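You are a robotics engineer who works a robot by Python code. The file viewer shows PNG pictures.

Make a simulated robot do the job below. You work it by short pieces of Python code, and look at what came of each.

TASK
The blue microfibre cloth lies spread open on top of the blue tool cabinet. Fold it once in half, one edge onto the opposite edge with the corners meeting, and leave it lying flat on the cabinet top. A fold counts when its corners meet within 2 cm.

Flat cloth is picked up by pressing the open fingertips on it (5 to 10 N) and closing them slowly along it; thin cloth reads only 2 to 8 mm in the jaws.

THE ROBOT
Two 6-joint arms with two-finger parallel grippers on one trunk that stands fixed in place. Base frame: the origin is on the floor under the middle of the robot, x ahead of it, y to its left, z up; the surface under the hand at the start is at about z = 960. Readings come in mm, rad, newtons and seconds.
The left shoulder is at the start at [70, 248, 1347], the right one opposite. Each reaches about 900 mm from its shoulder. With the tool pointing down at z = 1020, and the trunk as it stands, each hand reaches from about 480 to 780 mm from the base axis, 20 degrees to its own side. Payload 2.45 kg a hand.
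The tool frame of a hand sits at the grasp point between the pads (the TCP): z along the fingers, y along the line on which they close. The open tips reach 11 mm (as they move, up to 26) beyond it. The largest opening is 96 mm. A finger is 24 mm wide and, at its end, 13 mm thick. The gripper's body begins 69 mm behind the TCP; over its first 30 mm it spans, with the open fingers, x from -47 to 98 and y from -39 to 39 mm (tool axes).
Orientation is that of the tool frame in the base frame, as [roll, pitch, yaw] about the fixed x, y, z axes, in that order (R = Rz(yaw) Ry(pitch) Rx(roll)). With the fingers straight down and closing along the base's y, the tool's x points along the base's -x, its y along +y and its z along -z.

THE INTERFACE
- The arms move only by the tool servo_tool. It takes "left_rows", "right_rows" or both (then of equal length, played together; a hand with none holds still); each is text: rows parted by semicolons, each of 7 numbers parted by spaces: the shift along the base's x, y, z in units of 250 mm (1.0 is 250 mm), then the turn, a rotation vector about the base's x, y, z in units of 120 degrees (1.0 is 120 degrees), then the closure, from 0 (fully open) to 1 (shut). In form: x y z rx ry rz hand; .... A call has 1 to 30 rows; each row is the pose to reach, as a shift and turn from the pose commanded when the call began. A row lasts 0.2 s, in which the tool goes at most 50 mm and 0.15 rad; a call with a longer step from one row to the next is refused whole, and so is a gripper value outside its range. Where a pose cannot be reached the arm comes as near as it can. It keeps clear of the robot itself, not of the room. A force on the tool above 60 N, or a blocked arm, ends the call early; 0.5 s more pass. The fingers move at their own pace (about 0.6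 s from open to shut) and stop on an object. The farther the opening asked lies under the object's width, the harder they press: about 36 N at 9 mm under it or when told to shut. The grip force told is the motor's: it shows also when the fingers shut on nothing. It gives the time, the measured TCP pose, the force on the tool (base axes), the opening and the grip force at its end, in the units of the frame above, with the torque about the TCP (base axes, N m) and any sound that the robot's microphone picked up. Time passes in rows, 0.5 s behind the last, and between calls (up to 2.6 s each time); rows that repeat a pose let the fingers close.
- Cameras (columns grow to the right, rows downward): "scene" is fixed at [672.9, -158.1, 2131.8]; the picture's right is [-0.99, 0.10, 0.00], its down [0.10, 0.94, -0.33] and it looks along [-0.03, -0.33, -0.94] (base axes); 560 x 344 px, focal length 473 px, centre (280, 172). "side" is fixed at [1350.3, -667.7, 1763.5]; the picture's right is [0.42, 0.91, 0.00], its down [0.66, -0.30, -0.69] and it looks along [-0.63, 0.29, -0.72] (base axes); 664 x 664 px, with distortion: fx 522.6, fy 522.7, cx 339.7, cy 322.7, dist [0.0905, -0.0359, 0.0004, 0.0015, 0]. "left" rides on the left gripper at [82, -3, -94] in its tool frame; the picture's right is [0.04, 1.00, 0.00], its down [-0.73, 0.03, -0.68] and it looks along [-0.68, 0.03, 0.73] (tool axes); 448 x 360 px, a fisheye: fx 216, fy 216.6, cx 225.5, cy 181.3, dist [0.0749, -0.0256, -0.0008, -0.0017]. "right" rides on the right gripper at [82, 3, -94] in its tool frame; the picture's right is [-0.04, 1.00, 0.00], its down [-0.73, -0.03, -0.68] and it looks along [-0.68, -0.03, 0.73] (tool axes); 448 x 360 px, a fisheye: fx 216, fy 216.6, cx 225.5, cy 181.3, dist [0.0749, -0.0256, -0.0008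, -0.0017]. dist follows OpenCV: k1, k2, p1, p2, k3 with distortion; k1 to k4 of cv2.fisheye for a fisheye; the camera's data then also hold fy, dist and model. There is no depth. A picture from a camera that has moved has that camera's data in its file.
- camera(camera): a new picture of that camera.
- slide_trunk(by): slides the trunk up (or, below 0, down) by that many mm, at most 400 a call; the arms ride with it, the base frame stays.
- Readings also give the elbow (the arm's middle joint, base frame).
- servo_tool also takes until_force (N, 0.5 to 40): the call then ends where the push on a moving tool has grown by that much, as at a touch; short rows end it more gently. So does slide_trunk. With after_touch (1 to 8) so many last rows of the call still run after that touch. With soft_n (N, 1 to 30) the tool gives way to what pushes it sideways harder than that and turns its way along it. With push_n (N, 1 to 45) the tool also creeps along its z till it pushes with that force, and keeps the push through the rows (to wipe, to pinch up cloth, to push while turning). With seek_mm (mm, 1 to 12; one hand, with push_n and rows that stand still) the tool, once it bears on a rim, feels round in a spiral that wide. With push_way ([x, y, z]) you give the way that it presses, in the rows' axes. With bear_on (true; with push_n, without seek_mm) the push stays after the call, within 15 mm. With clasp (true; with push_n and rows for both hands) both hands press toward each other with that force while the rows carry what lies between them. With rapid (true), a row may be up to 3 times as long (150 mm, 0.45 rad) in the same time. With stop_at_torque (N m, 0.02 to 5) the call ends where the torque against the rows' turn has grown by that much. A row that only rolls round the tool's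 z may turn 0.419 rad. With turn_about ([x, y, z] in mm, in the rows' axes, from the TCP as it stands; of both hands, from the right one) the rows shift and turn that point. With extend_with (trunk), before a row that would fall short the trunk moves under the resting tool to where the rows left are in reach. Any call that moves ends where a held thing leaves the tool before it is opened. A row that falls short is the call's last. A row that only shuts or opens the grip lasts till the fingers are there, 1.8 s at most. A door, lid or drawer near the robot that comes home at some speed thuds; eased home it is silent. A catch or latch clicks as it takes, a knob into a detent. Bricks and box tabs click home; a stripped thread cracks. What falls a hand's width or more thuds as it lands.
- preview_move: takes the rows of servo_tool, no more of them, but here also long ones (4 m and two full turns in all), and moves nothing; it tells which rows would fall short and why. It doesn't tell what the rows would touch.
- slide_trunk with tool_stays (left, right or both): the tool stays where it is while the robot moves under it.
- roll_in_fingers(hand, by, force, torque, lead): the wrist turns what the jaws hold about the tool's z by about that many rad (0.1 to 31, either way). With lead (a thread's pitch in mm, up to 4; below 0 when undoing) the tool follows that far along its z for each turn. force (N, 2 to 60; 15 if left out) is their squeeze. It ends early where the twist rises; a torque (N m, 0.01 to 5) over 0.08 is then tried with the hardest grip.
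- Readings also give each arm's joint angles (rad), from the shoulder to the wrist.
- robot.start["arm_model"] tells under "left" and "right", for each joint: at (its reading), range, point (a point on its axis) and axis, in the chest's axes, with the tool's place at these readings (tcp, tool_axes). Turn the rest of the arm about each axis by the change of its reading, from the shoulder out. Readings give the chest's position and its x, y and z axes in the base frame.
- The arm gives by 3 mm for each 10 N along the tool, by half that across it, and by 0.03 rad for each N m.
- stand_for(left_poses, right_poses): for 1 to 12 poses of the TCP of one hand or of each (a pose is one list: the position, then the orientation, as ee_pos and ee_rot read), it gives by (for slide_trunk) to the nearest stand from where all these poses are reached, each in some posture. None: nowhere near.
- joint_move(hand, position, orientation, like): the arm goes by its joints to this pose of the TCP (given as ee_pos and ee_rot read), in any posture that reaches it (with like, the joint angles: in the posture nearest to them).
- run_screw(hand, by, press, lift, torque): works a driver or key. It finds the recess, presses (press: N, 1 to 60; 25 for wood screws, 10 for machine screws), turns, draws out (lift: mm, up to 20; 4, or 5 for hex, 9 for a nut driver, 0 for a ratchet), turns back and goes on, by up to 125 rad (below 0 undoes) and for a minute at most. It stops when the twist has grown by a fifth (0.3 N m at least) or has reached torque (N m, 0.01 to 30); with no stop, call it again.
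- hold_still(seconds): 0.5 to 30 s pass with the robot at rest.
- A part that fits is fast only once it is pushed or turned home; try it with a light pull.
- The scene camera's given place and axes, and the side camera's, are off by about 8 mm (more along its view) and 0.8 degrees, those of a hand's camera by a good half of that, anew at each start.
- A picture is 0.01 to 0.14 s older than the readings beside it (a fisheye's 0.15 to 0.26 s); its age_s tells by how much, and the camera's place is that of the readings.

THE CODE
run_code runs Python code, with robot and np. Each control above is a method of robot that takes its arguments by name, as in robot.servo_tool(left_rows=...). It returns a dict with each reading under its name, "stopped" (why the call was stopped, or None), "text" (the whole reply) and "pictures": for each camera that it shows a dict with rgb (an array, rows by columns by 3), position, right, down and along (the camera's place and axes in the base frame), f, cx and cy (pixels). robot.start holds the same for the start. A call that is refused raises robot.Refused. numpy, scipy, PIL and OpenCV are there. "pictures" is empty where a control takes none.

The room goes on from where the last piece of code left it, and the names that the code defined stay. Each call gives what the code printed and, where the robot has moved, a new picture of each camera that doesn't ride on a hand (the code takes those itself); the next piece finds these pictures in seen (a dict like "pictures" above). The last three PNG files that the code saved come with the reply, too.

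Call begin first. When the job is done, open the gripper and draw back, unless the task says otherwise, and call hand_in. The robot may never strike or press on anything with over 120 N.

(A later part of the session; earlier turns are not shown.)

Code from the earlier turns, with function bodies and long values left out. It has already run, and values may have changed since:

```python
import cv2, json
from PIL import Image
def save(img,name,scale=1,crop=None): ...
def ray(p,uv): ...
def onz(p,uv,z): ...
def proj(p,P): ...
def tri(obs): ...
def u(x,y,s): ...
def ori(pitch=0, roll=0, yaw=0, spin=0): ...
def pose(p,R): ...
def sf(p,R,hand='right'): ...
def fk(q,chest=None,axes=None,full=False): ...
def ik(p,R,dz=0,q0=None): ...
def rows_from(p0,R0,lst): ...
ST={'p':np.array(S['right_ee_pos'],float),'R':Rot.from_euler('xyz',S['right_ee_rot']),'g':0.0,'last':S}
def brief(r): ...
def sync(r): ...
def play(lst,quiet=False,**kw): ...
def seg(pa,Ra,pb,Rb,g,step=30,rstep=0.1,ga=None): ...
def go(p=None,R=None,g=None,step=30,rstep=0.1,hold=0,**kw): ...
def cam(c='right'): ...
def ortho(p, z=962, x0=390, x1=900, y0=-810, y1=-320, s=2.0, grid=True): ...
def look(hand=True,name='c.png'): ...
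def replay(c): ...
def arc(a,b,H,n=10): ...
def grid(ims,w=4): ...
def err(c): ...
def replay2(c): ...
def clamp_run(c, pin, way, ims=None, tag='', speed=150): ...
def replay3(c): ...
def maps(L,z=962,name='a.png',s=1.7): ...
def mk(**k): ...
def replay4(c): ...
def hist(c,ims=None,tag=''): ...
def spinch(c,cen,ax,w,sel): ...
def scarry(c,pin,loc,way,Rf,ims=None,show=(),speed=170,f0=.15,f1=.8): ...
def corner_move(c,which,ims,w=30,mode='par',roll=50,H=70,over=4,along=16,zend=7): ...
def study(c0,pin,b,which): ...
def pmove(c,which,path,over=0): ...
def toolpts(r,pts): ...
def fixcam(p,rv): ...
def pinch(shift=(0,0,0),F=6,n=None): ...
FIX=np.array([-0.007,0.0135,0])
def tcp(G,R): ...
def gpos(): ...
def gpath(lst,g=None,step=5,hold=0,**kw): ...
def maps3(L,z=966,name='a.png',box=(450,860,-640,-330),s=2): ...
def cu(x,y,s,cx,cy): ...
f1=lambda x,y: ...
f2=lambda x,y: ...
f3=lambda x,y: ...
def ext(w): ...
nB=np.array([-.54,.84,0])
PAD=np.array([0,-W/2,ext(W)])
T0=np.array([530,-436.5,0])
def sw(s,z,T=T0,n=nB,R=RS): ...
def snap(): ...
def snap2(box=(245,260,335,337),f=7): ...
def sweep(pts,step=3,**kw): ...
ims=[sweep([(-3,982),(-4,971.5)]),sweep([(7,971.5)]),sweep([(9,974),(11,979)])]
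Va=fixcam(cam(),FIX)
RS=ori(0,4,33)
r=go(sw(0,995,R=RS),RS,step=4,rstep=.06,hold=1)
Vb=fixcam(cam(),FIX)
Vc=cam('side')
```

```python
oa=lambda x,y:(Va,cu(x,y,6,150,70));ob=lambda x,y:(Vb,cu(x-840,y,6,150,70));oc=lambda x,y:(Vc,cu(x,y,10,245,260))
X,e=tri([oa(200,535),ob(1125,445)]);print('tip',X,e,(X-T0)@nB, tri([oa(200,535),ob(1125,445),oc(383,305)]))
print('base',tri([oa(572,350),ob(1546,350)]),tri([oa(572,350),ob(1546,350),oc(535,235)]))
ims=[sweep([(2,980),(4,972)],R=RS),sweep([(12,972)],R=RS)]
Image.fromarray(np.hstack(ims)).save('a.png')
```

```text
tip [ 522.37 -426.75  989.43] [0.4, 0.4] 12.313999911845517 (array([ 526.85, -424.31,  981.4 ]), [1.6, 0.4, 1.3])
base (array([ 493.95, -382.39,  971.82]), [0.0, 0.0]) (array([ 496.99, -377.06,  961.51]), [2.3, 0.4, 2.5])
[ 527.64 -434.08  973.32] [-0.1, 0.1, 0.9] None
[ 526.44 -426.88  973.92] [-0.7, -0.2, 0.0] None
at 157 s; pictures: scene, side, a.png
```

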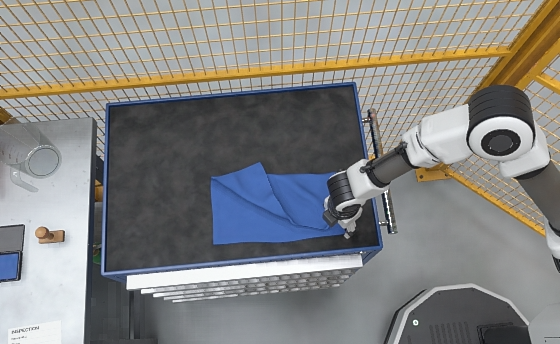

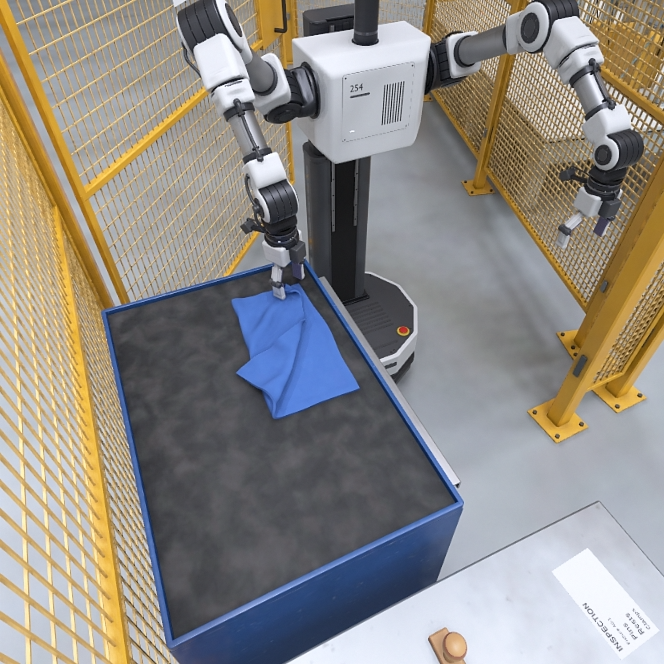

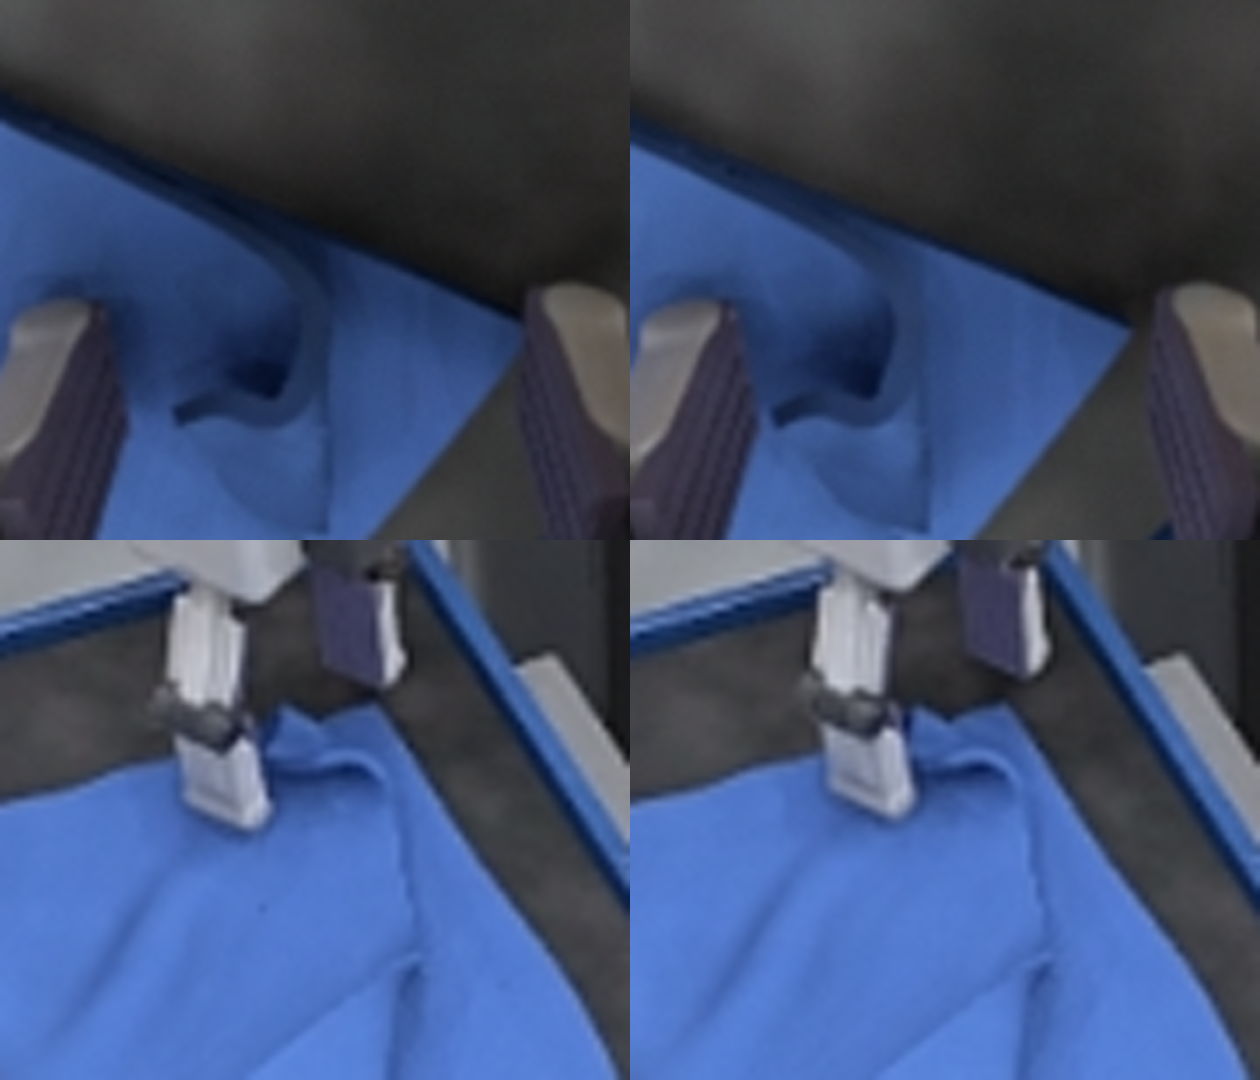

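```python
ims=[sweep([(18,972.5)],R=RS,step=2),sweep([(21,976),(23,980)],R=RS,step=2),sweep([(28,986)],R=RS,step=2)]
Image.fromarray(np.hstack(ims)).save('a.png')
```

```text
[ 521.44 -422.18  971.22] [-1.0, 0.5, 0.8] None
[ 518.84 -418.18  981.52] [-0.4, 0.3, -0.4] None
[ 514.34 -413.98  986.32] [-0.4, -0.7, 0.5] None
at 160 s; pictures: scene, side, a.png
```

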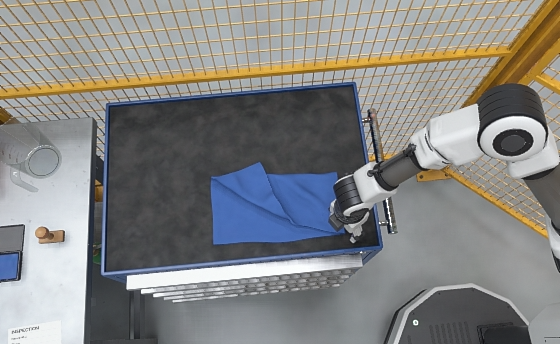

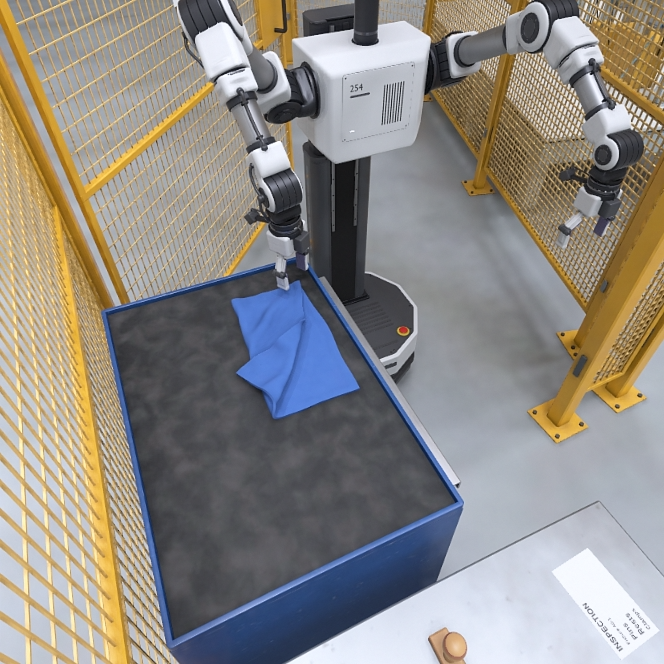

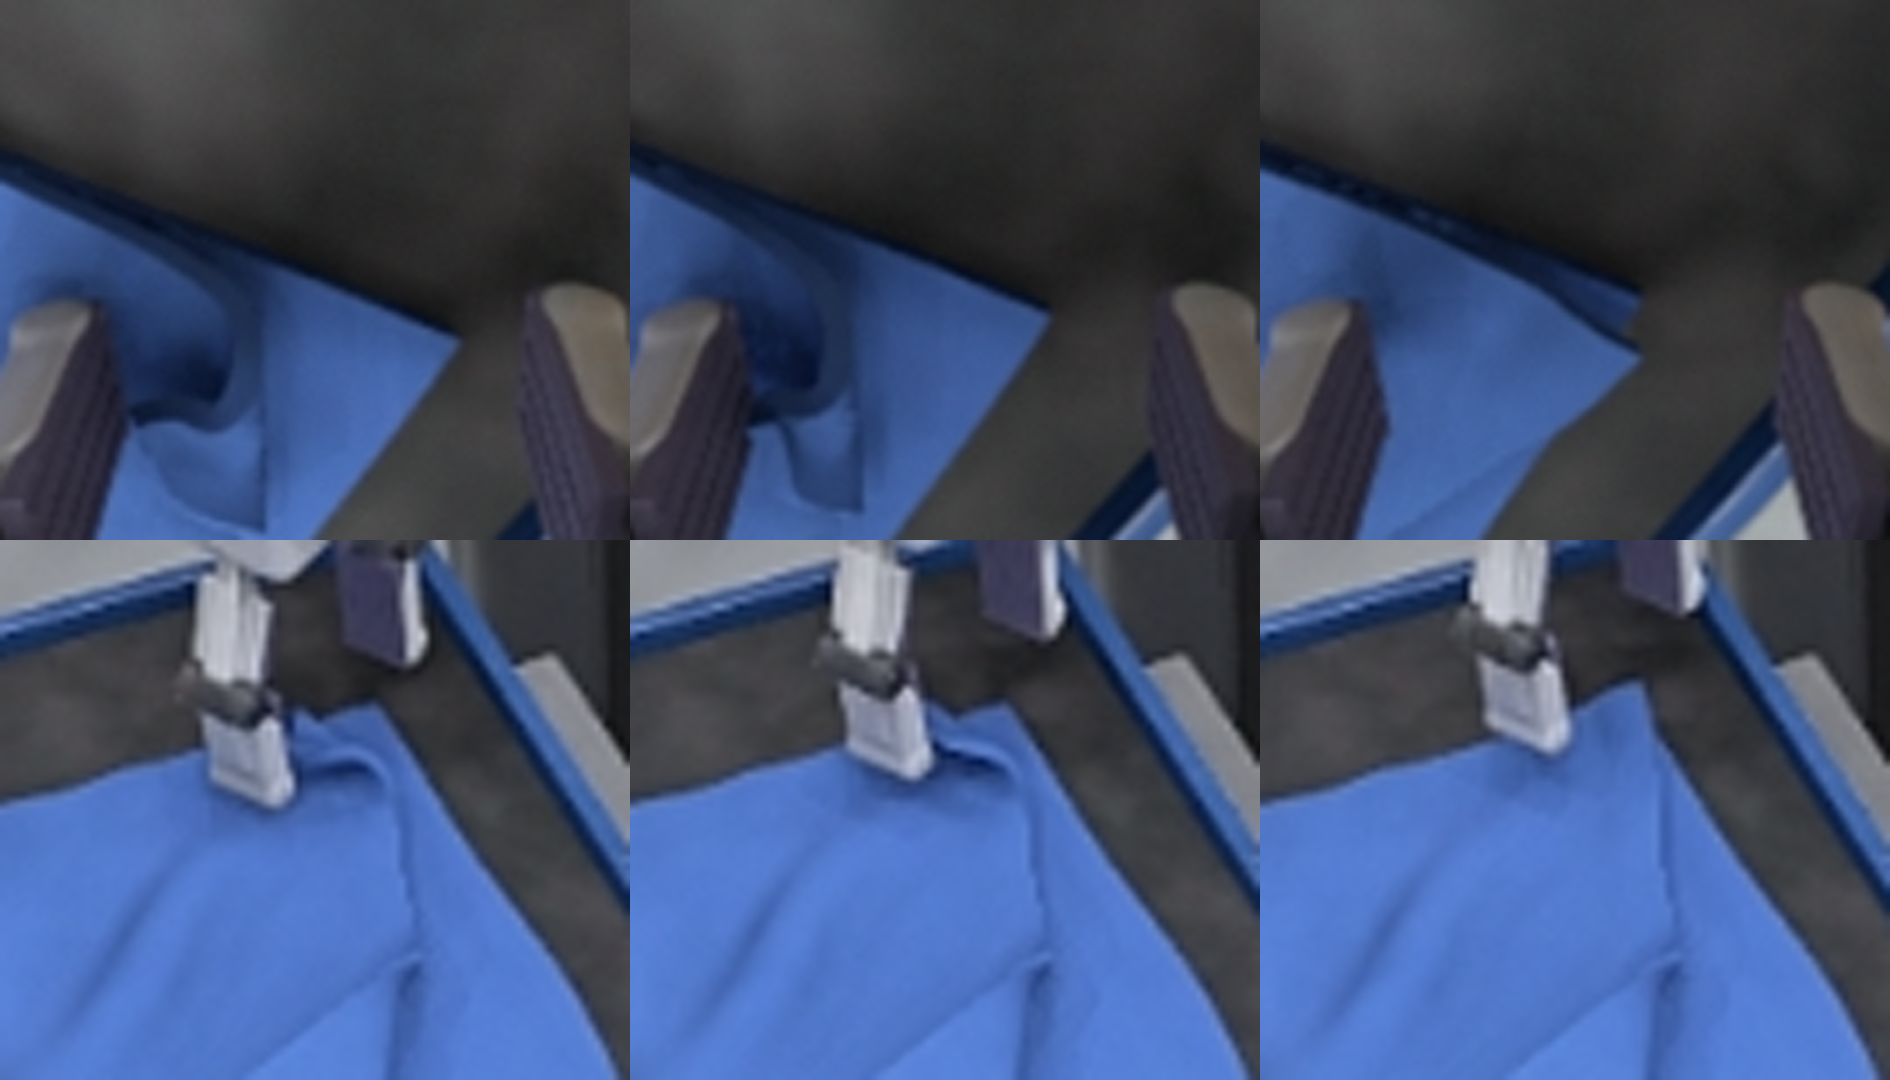

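```python
r=go(ST['p']+[0,0,40],step=10,quiet=True)
r=go([548,-415,1045],ori(0),g=0,step=15,rstep=.1,hold=1)
V1=fixcam(cam(),FIX);save(V1['rgb'],'b.png',5,crop=(110,0,340,200))
r=go([640,-500,1100],ori(5),step=20,hold=1)
L=look(False,'c.png');L['right']=cam();maps3(L,966,'a.png')
```

```text
t 163.3 stop: None | p [ 550.4 -415.4 1046.2] z [-0. -0. -1.] y [ 0.  1. -0.] F [0.0, -0.3, 0.9] w 96.1 gf 0.1
    {"right joints allow a turn about the tool's z of": [2.967, -2.967]}
t 165.3 stop: None | p [ 640.9 -501.6 1100.5] z [ 0.09 -0.   -1.  ] y [-0.01  1.   -0.  ] F [-0.1, -0.1, 0.5] w 96.1 gf 0.0
    {"right joints allow a turn about the tool's z of": [3.142, -2.618]}
at 165 s; pictures: scene, side, b.png, c.png, a.png
```

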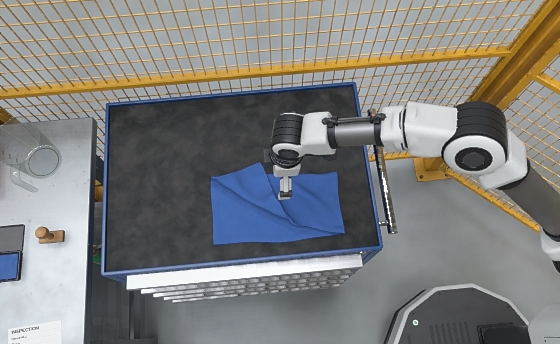

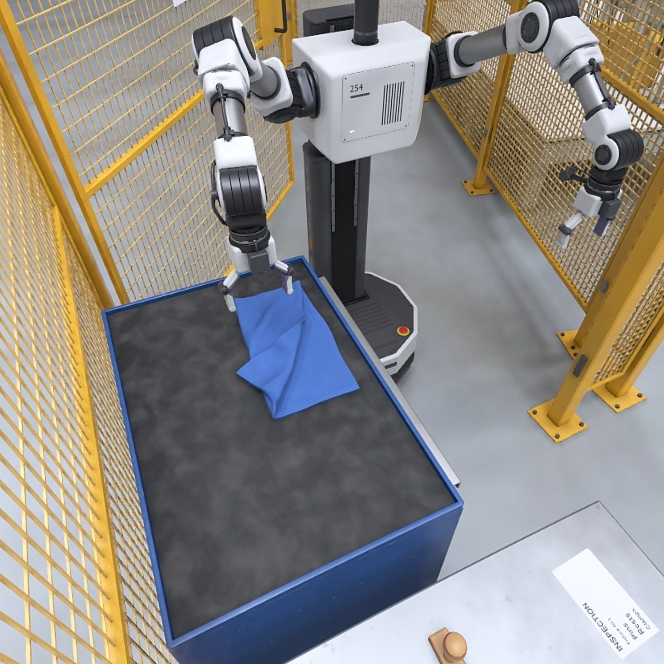

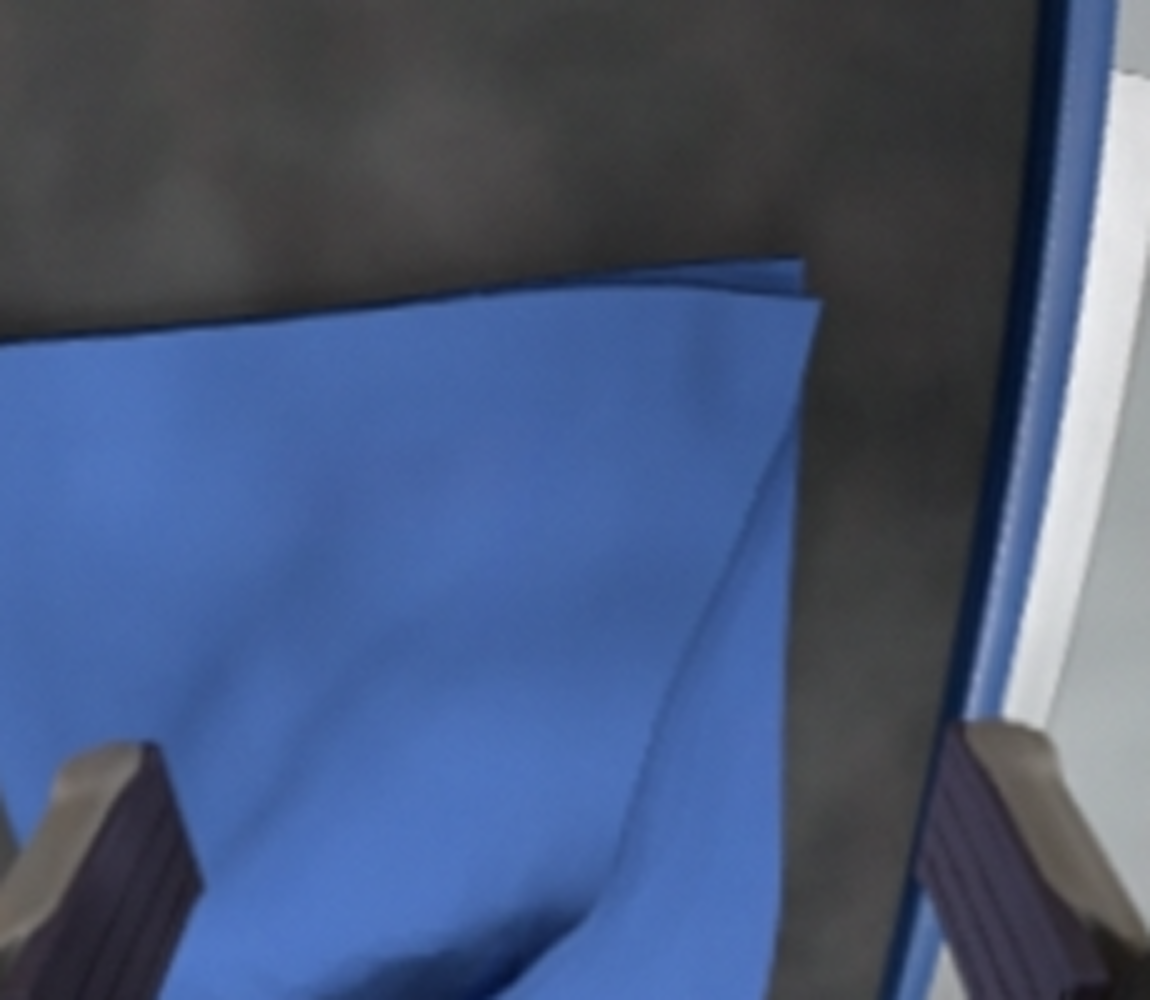

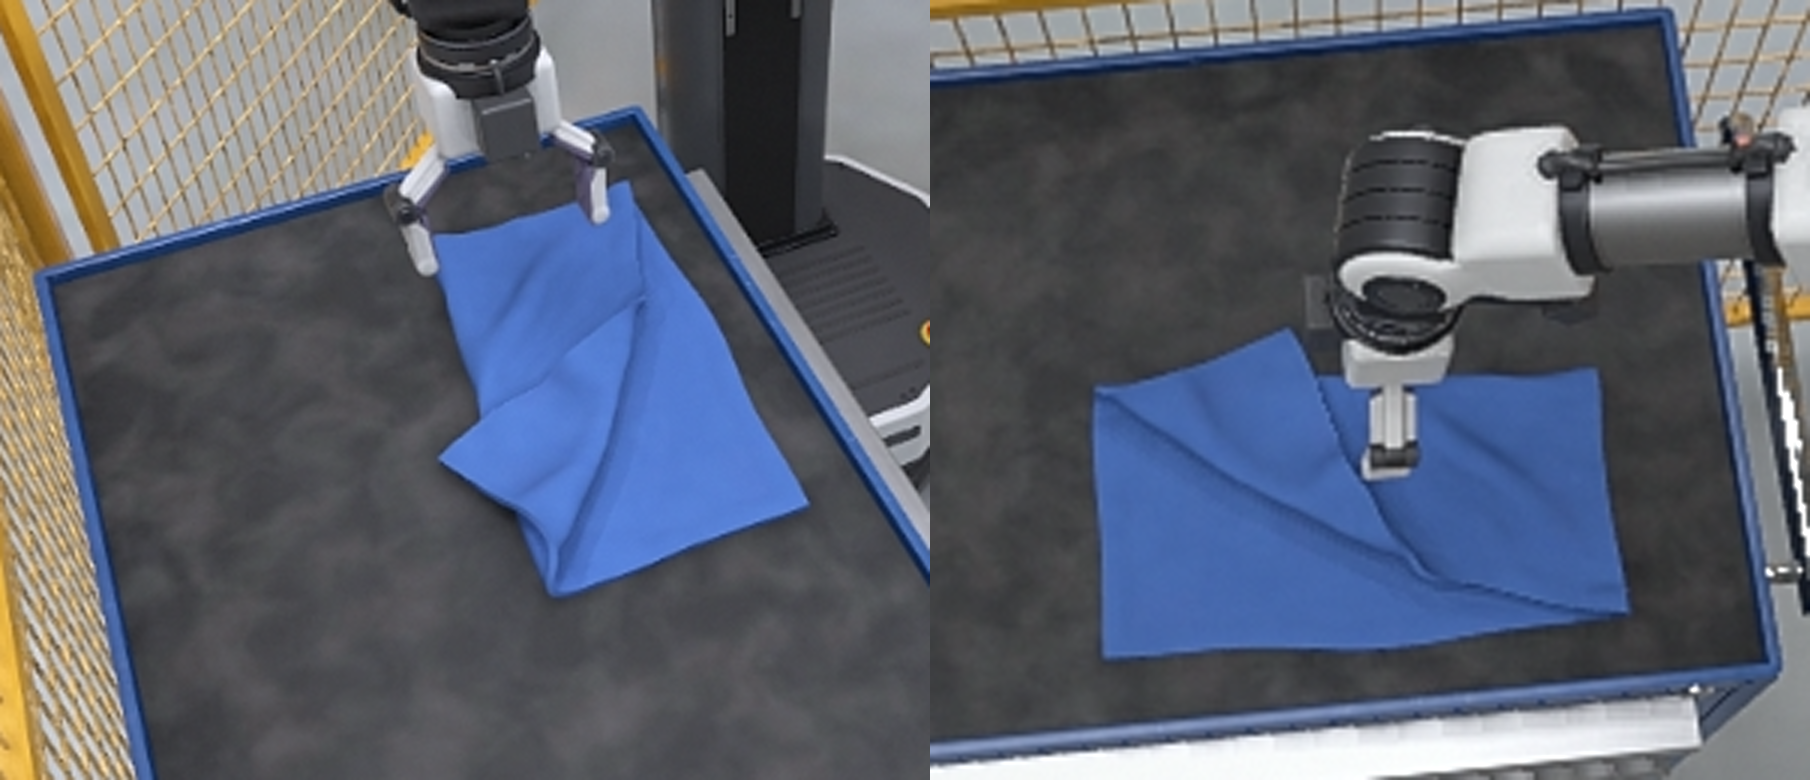

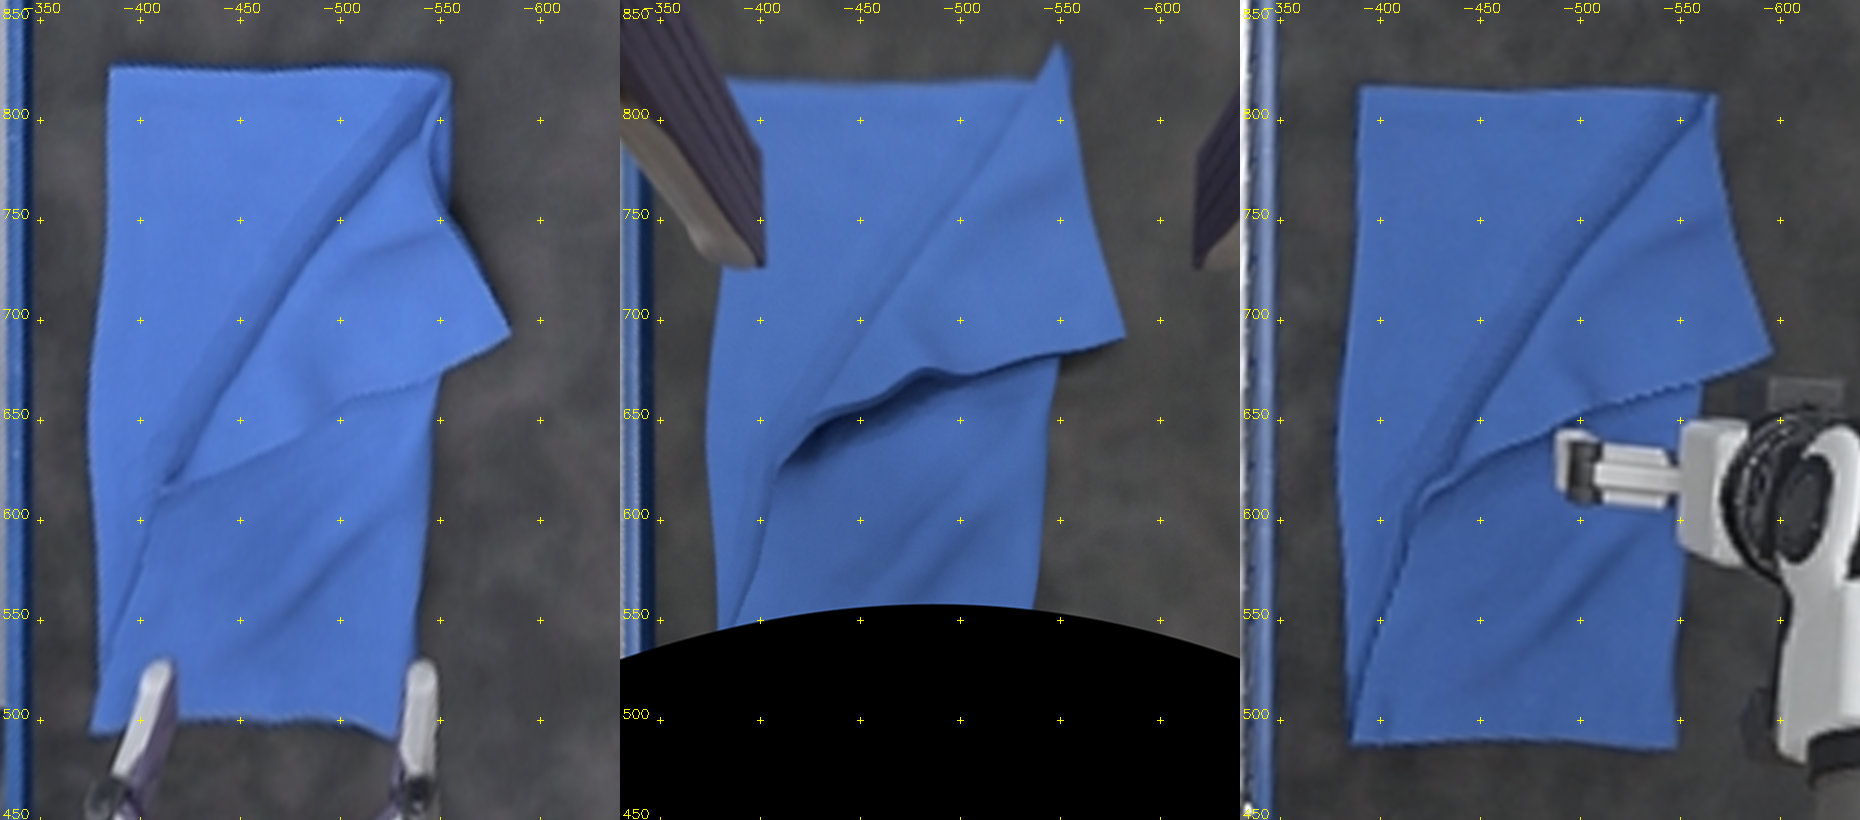

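```python
sync(ST['last'])
RA=ori(22,0,-27);print(RA.as_matrix())
W=44;gW=0.54
INN=np.array([11,W/2+5,25.]) # contact of the inner finger, tool axes
def at(P,R,loc): return np.array(P,float)-R.apply(loc)
print(robot.preview_move(right_rows=rows_from(ST['p'],ST['R'],[(at([698,-569,990],RA,INN),RA,gW),(at([698,-569,962],RA,INN),RA,gW),(at([703,-602,962],RA,INN),RA,gW),(tcp([750,-490,72],ori(26,-8,-33)),ori(26,-8,-33),1),(tcp([800,-409,15],ori(30,-10,-38)),ori(30,-10,-38),1),(tcp([808,-400,12],ori(30,-10,-38)),ori(30,-10,-38),1)]))['text'])
r=go(at([695,-567,1030],RA,INN),RA,g=gW,step=15,quiet=True)
r=go(at([697,-569,992],RA,INN),RA,step=8,hold=2);print(toolpts(r,INN),r['right_joint angles'])
pr=fixcam(cam(),FIX);save(pr['rgb'],'b.png',3)
Image.fromarray(np.hstack([ortho(pr,965,x0=620,x1=780,y0=-660,y1=-500,s=5),ortho(cam('side'),965,x0=620,x1=780,y0=-660,y1=-500,s=5)])).save('a.png')
```

```text
[[-0.83  0.45  0.33]
 [ 0.42  0.89 -0.17]
 [-0.37  0.   -0.93]]
every row is in reach
t 169.8 stop: None | p [ 686.2 -593.  1016.1] z [ 0.33 -0.17 -0.93] y [0.46 0.89 0.  ] F [0.3, 0.0, 0.0] w 44.4 gf 0.0
    {'left_mean force': [0.11, 0.01, -0.12], 'right_mean force': [0.1, 0.16, 0.04], "right joints allow a turn about the tool's z of": [2.793, -3.142]}
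[ 697.81 -568.51  988.89] [2.164, 0.592, 0.0, 1.077, -0.466, -0.653, 0.225]
at 170 s; pictures: scene, side, b.png, a.png
```

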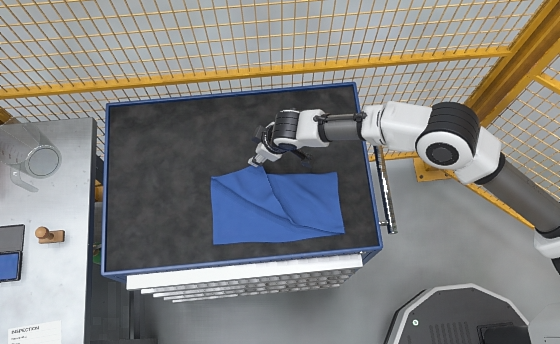

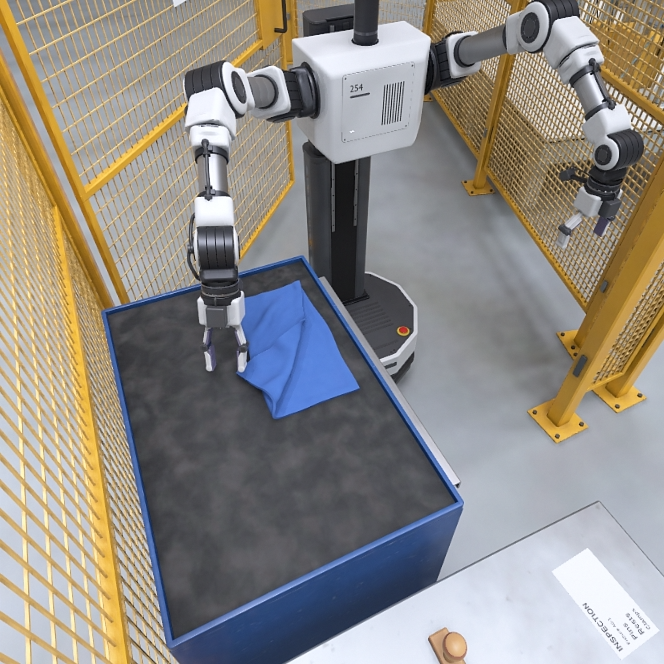

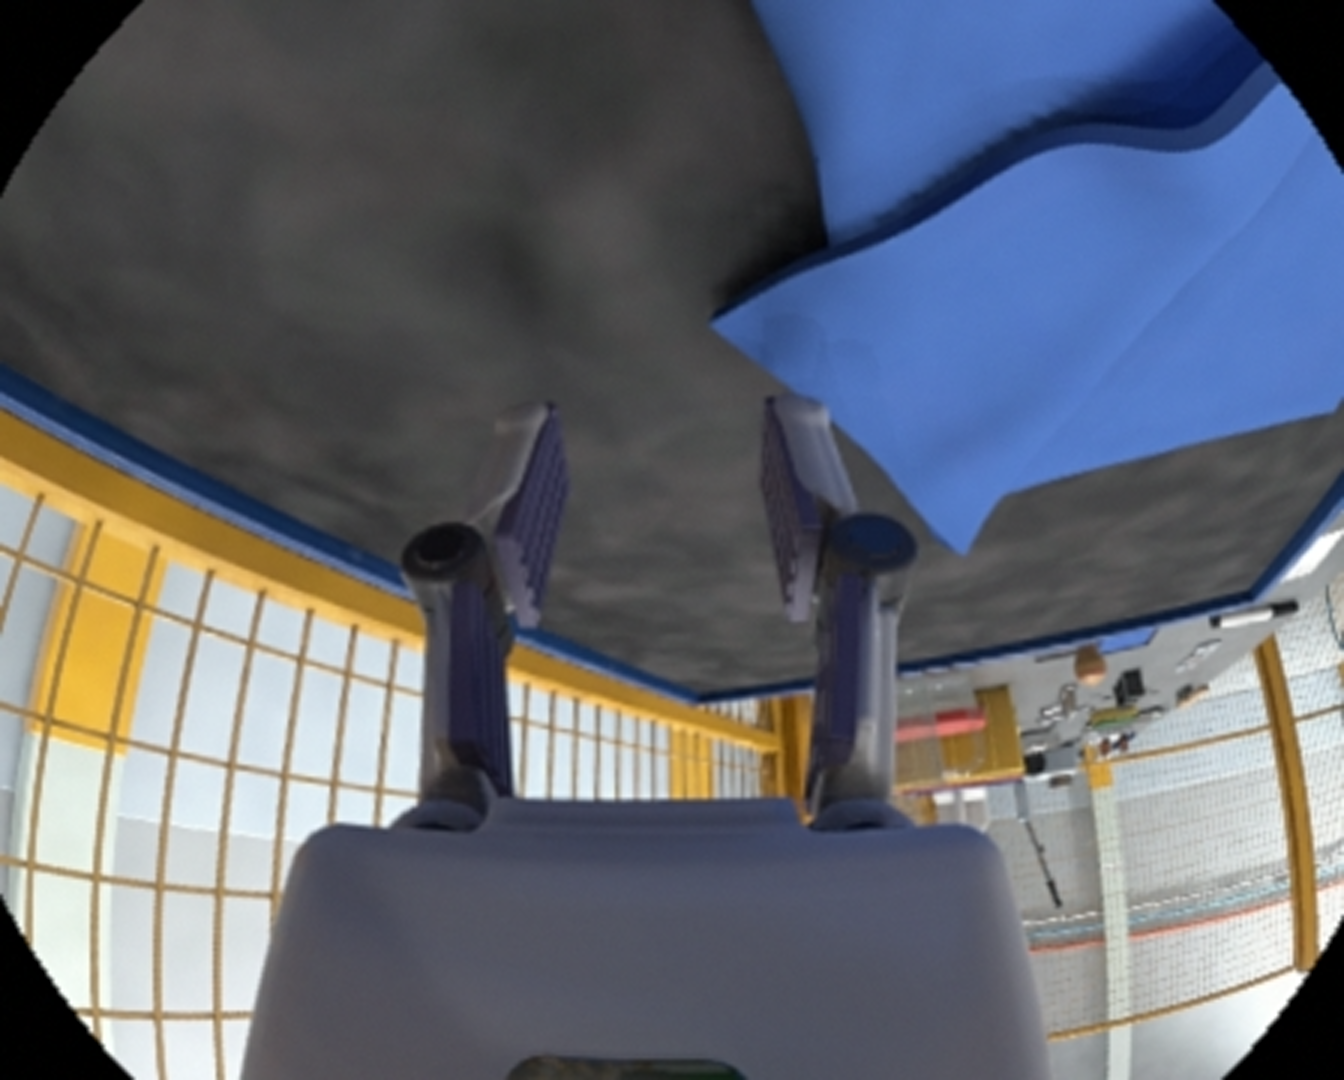

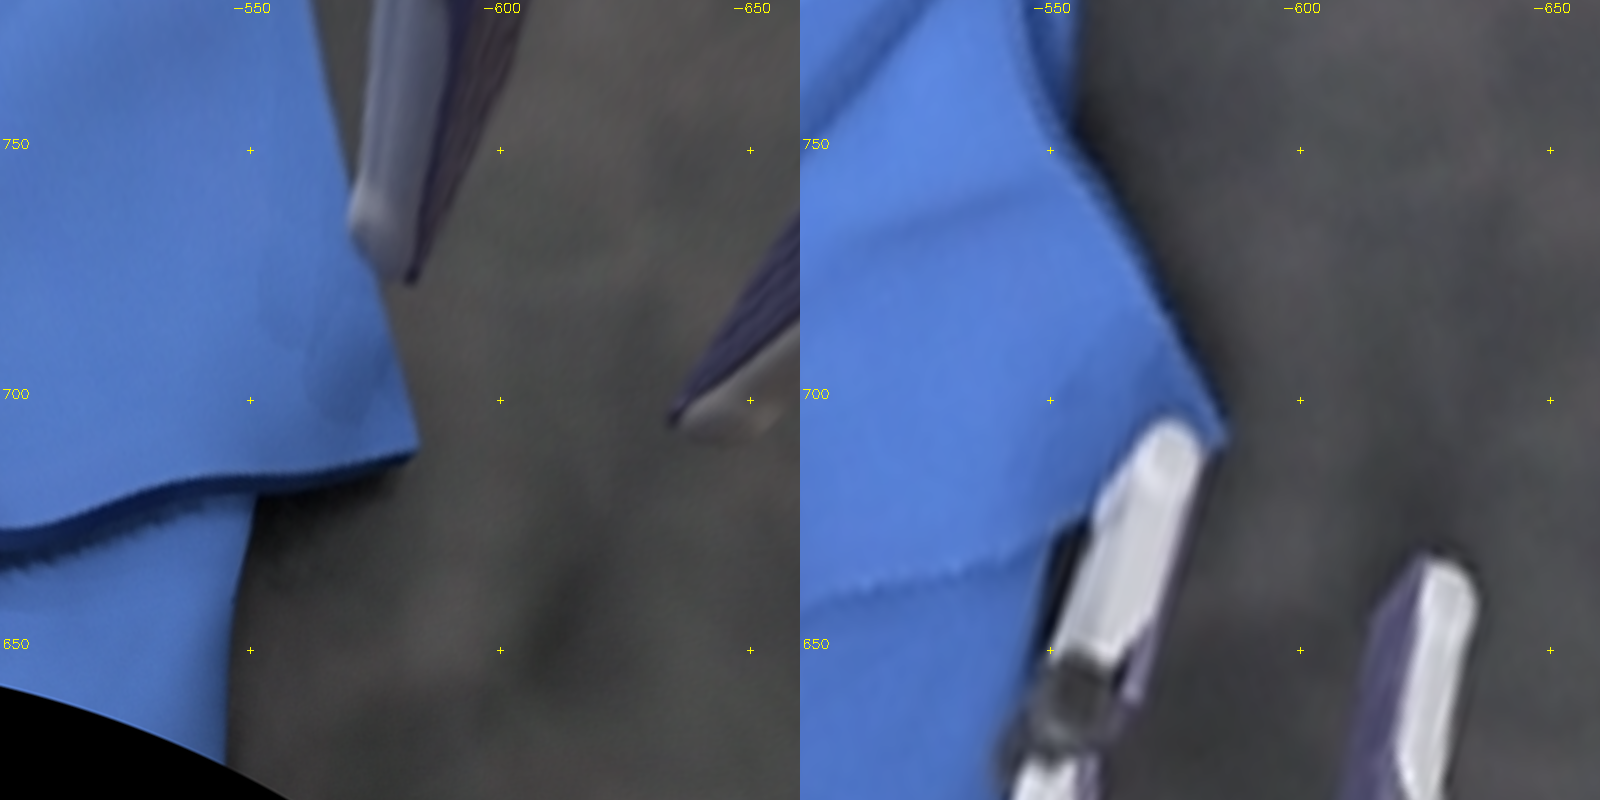

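```python
sync(ST['last'])
r=go(ST['p']+[-1,-1,-16],step=6,quiet=True)
r=go(ST['p']+[0,0,-16],step=2,until_force=2.5);print(toolpts(r,INN))
save(cam()['rgb'],'b.png',3,crop=(80,0,448,220))
l=seg(ST['p'],ST['R'],ST['p']+[3,-17,0],ST['R'],gW,step=2)
r=play([(ST['p'],ST['R'],gW)]*2+l,push_n=3.5,push_way=[0,0,-1]);print(toolpts(r,INN))
L=look(False,'c.png');maps3(L,966,'a.png')
```

```text
t 173.4 stop: stopped in row 8 (right hand): the force on the tool changed by as much as was asked; the commanded pose now lies on the row's line, as far along as the tool got | p [ 684.5 -592.4  990.2] z [ 0.33 -0.17 -0.93] y [0.46 0.89 0.  ] F [-1.2, -0.6, 0.1] w 44.4 gf 0.0
    {"right joints allow a turn about the tool's z of": [2.793, -3.142], 'stopped in row 8 (right hand)': "the force on the tool changed by as much as was asked; the commanded pose now lies on the row's line, as far along as the tool got"}
[ 696.16 -567.9   963.01]
t 175.9 stop: None | p [ 688.8 -608.6  989.2] z [ 0.34 -0.16 -0.93] y [0.45 0.89 0.01] F [-0.1, -0.1, 3.5] w 44.4 gf 0.7
    {"right joints allow a turn about the tool's z of": [2.793, -3.142]}
[ 700.42 -584.    962.09]
at 176 s; pictures: scene, side, b.png, c.png, a.png
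```

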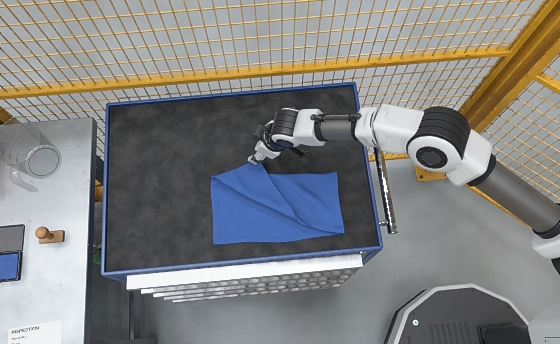

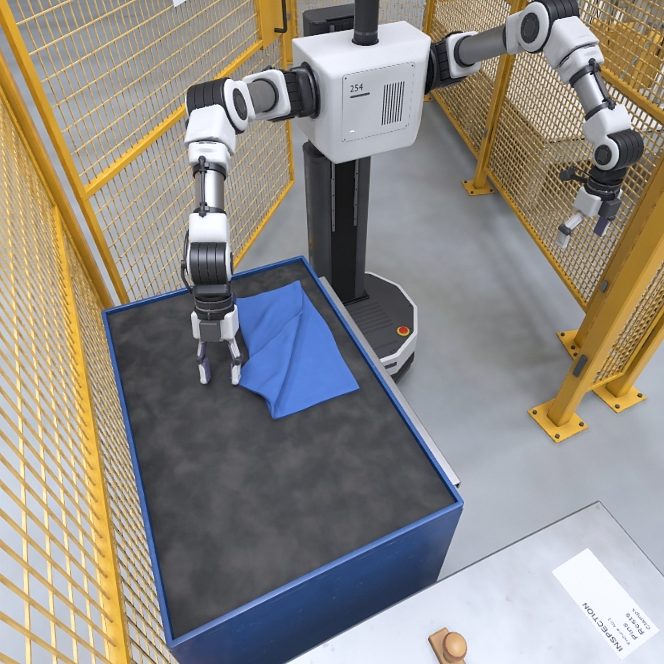

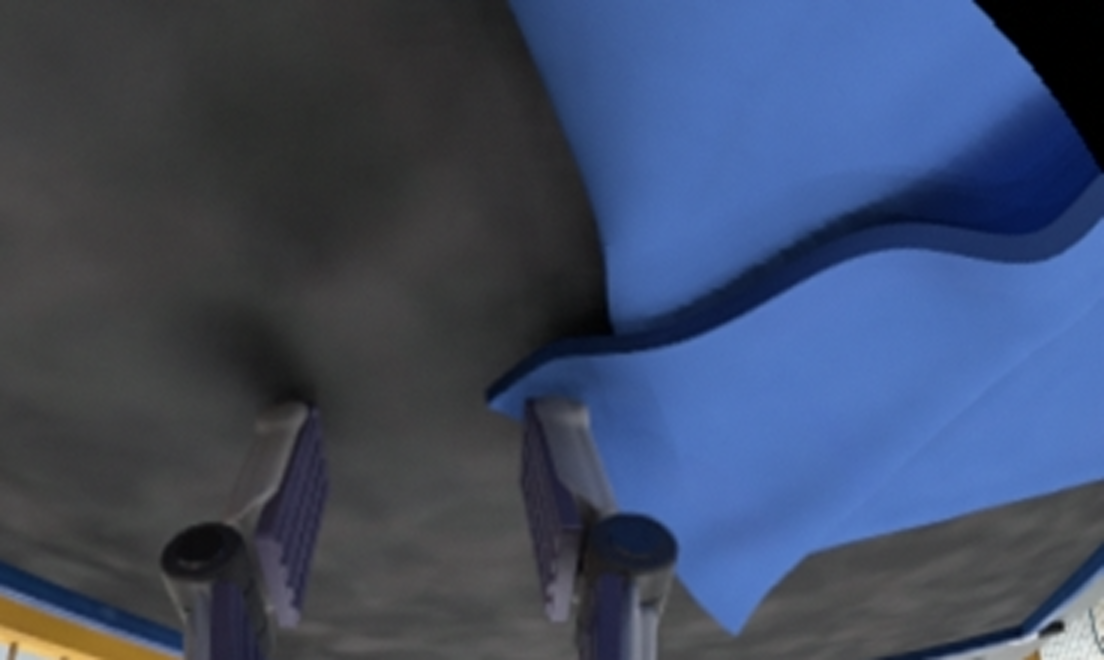

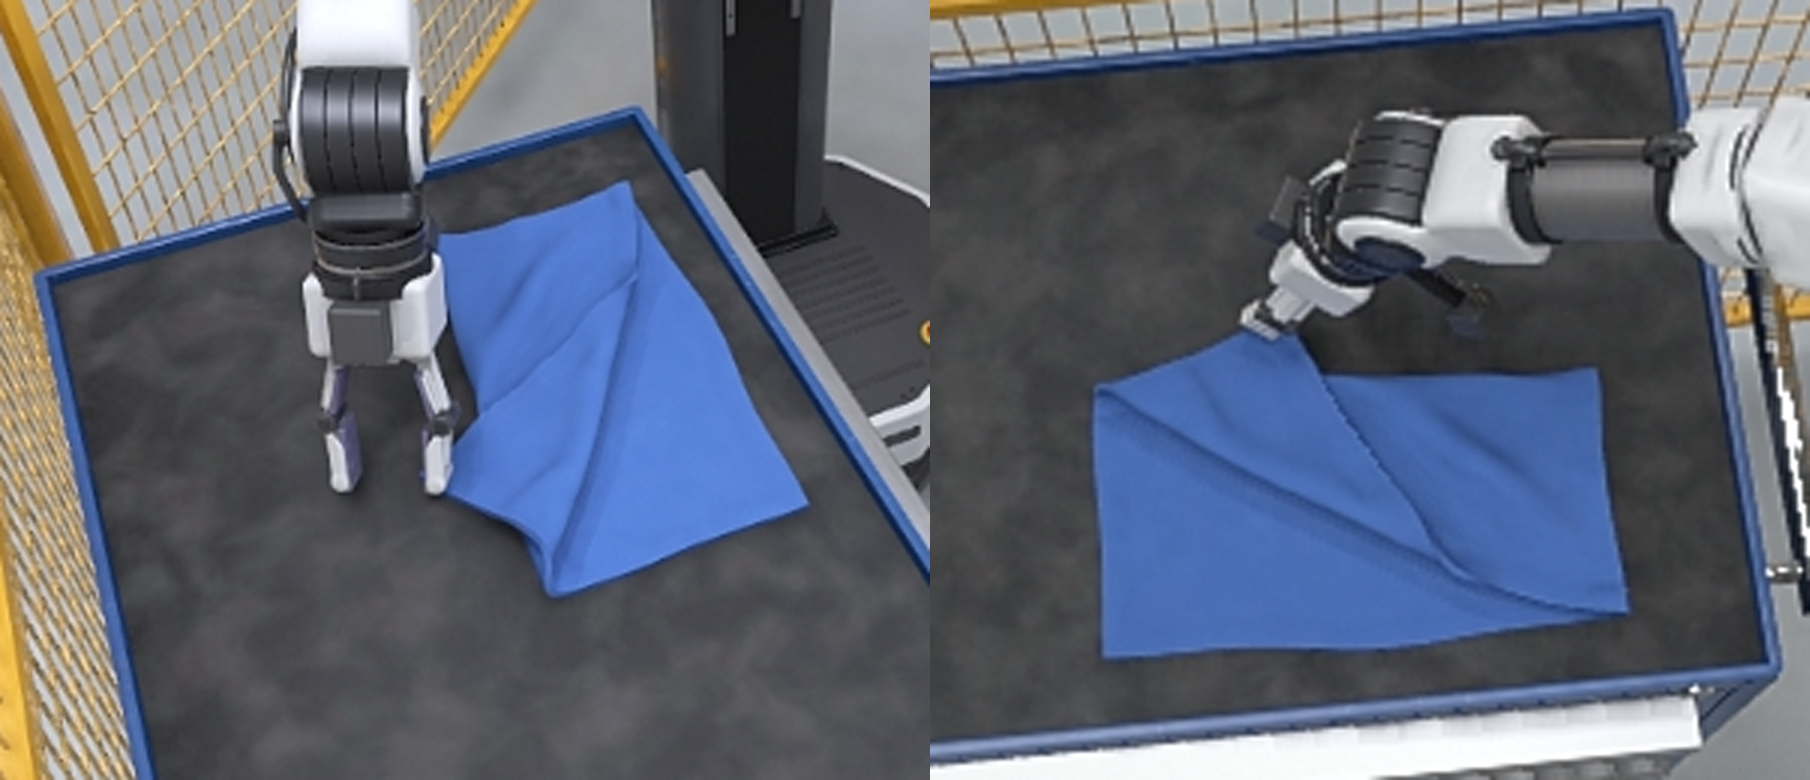

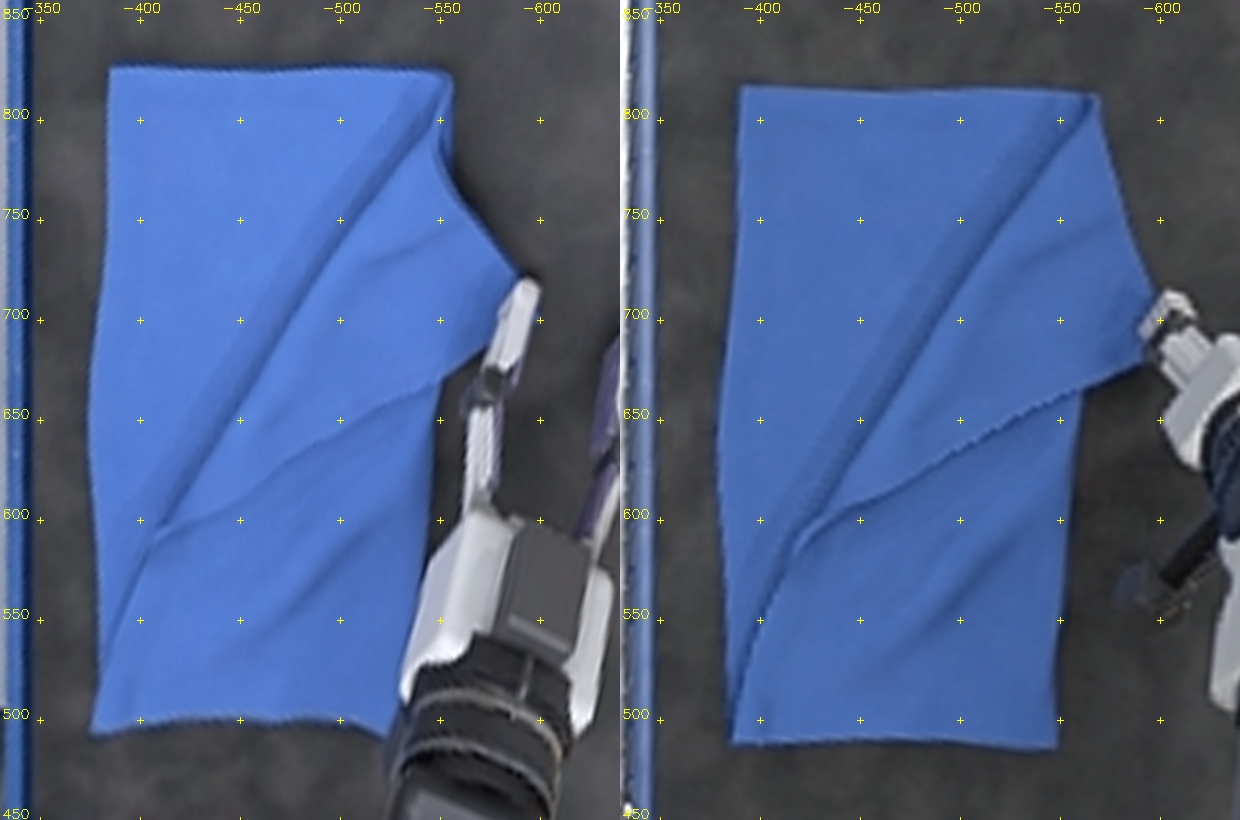

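```python
l=seg(ST['p'],ST['R'],ST['p']+[-3,-11,0],ST['R'],gW,step=2)
r=play(l,push_n=3.5,push_way=[0,0,-1]);print(toolpts(r,INN))
r=go(ST['p']+[0,0,14],step=4,quiet=True);sync(r)
r=go([706,-580,1018],RA,step=8,hold=2)
pr=fixcam(cam(),FIX);save(pr['rgb'],'b.png',3)
L=look(False,'c.png')
Image.fromarray(np.hstack([ortho(pr,965,x0=620,x1=780,y0=-660,y1=-500,s=5),ortho(L['side'],965,x0=620,x1=780,y0=-660,y1=-500,s=5)])).save('a.png')
```

```text
t 177.7 stop: None | p [ 686.4 -620.3  989.7] z [ 0.34 -0.17 -0.93] y [0.45 0.89 0.01] F [0.2, 0.3, 3.2] w 44.4 gf 1.0
    {"right joints allow a turn about the tool's z of": [2.793, -3.142]}
[ 698.11 -595.75  962.59]
t 180.8 stop: None | p [ 704.  -578.8 1016.6] z [ 0.33 -0.17 -0.93] y [ 0.46  0.89 -0.  ] F [0.1, -0.4, -0.2] w 44.4 gf 0.1
    {'left_mean force': [0.2, -0.18, -0.31], 'right_mean force': [0.12, -0.11, -0.1], "right joints allow a turn about the tool's z of": [2.793, -3.142]}
at 181 s; pictures: scene, side, b.png, c.png, a.png
```

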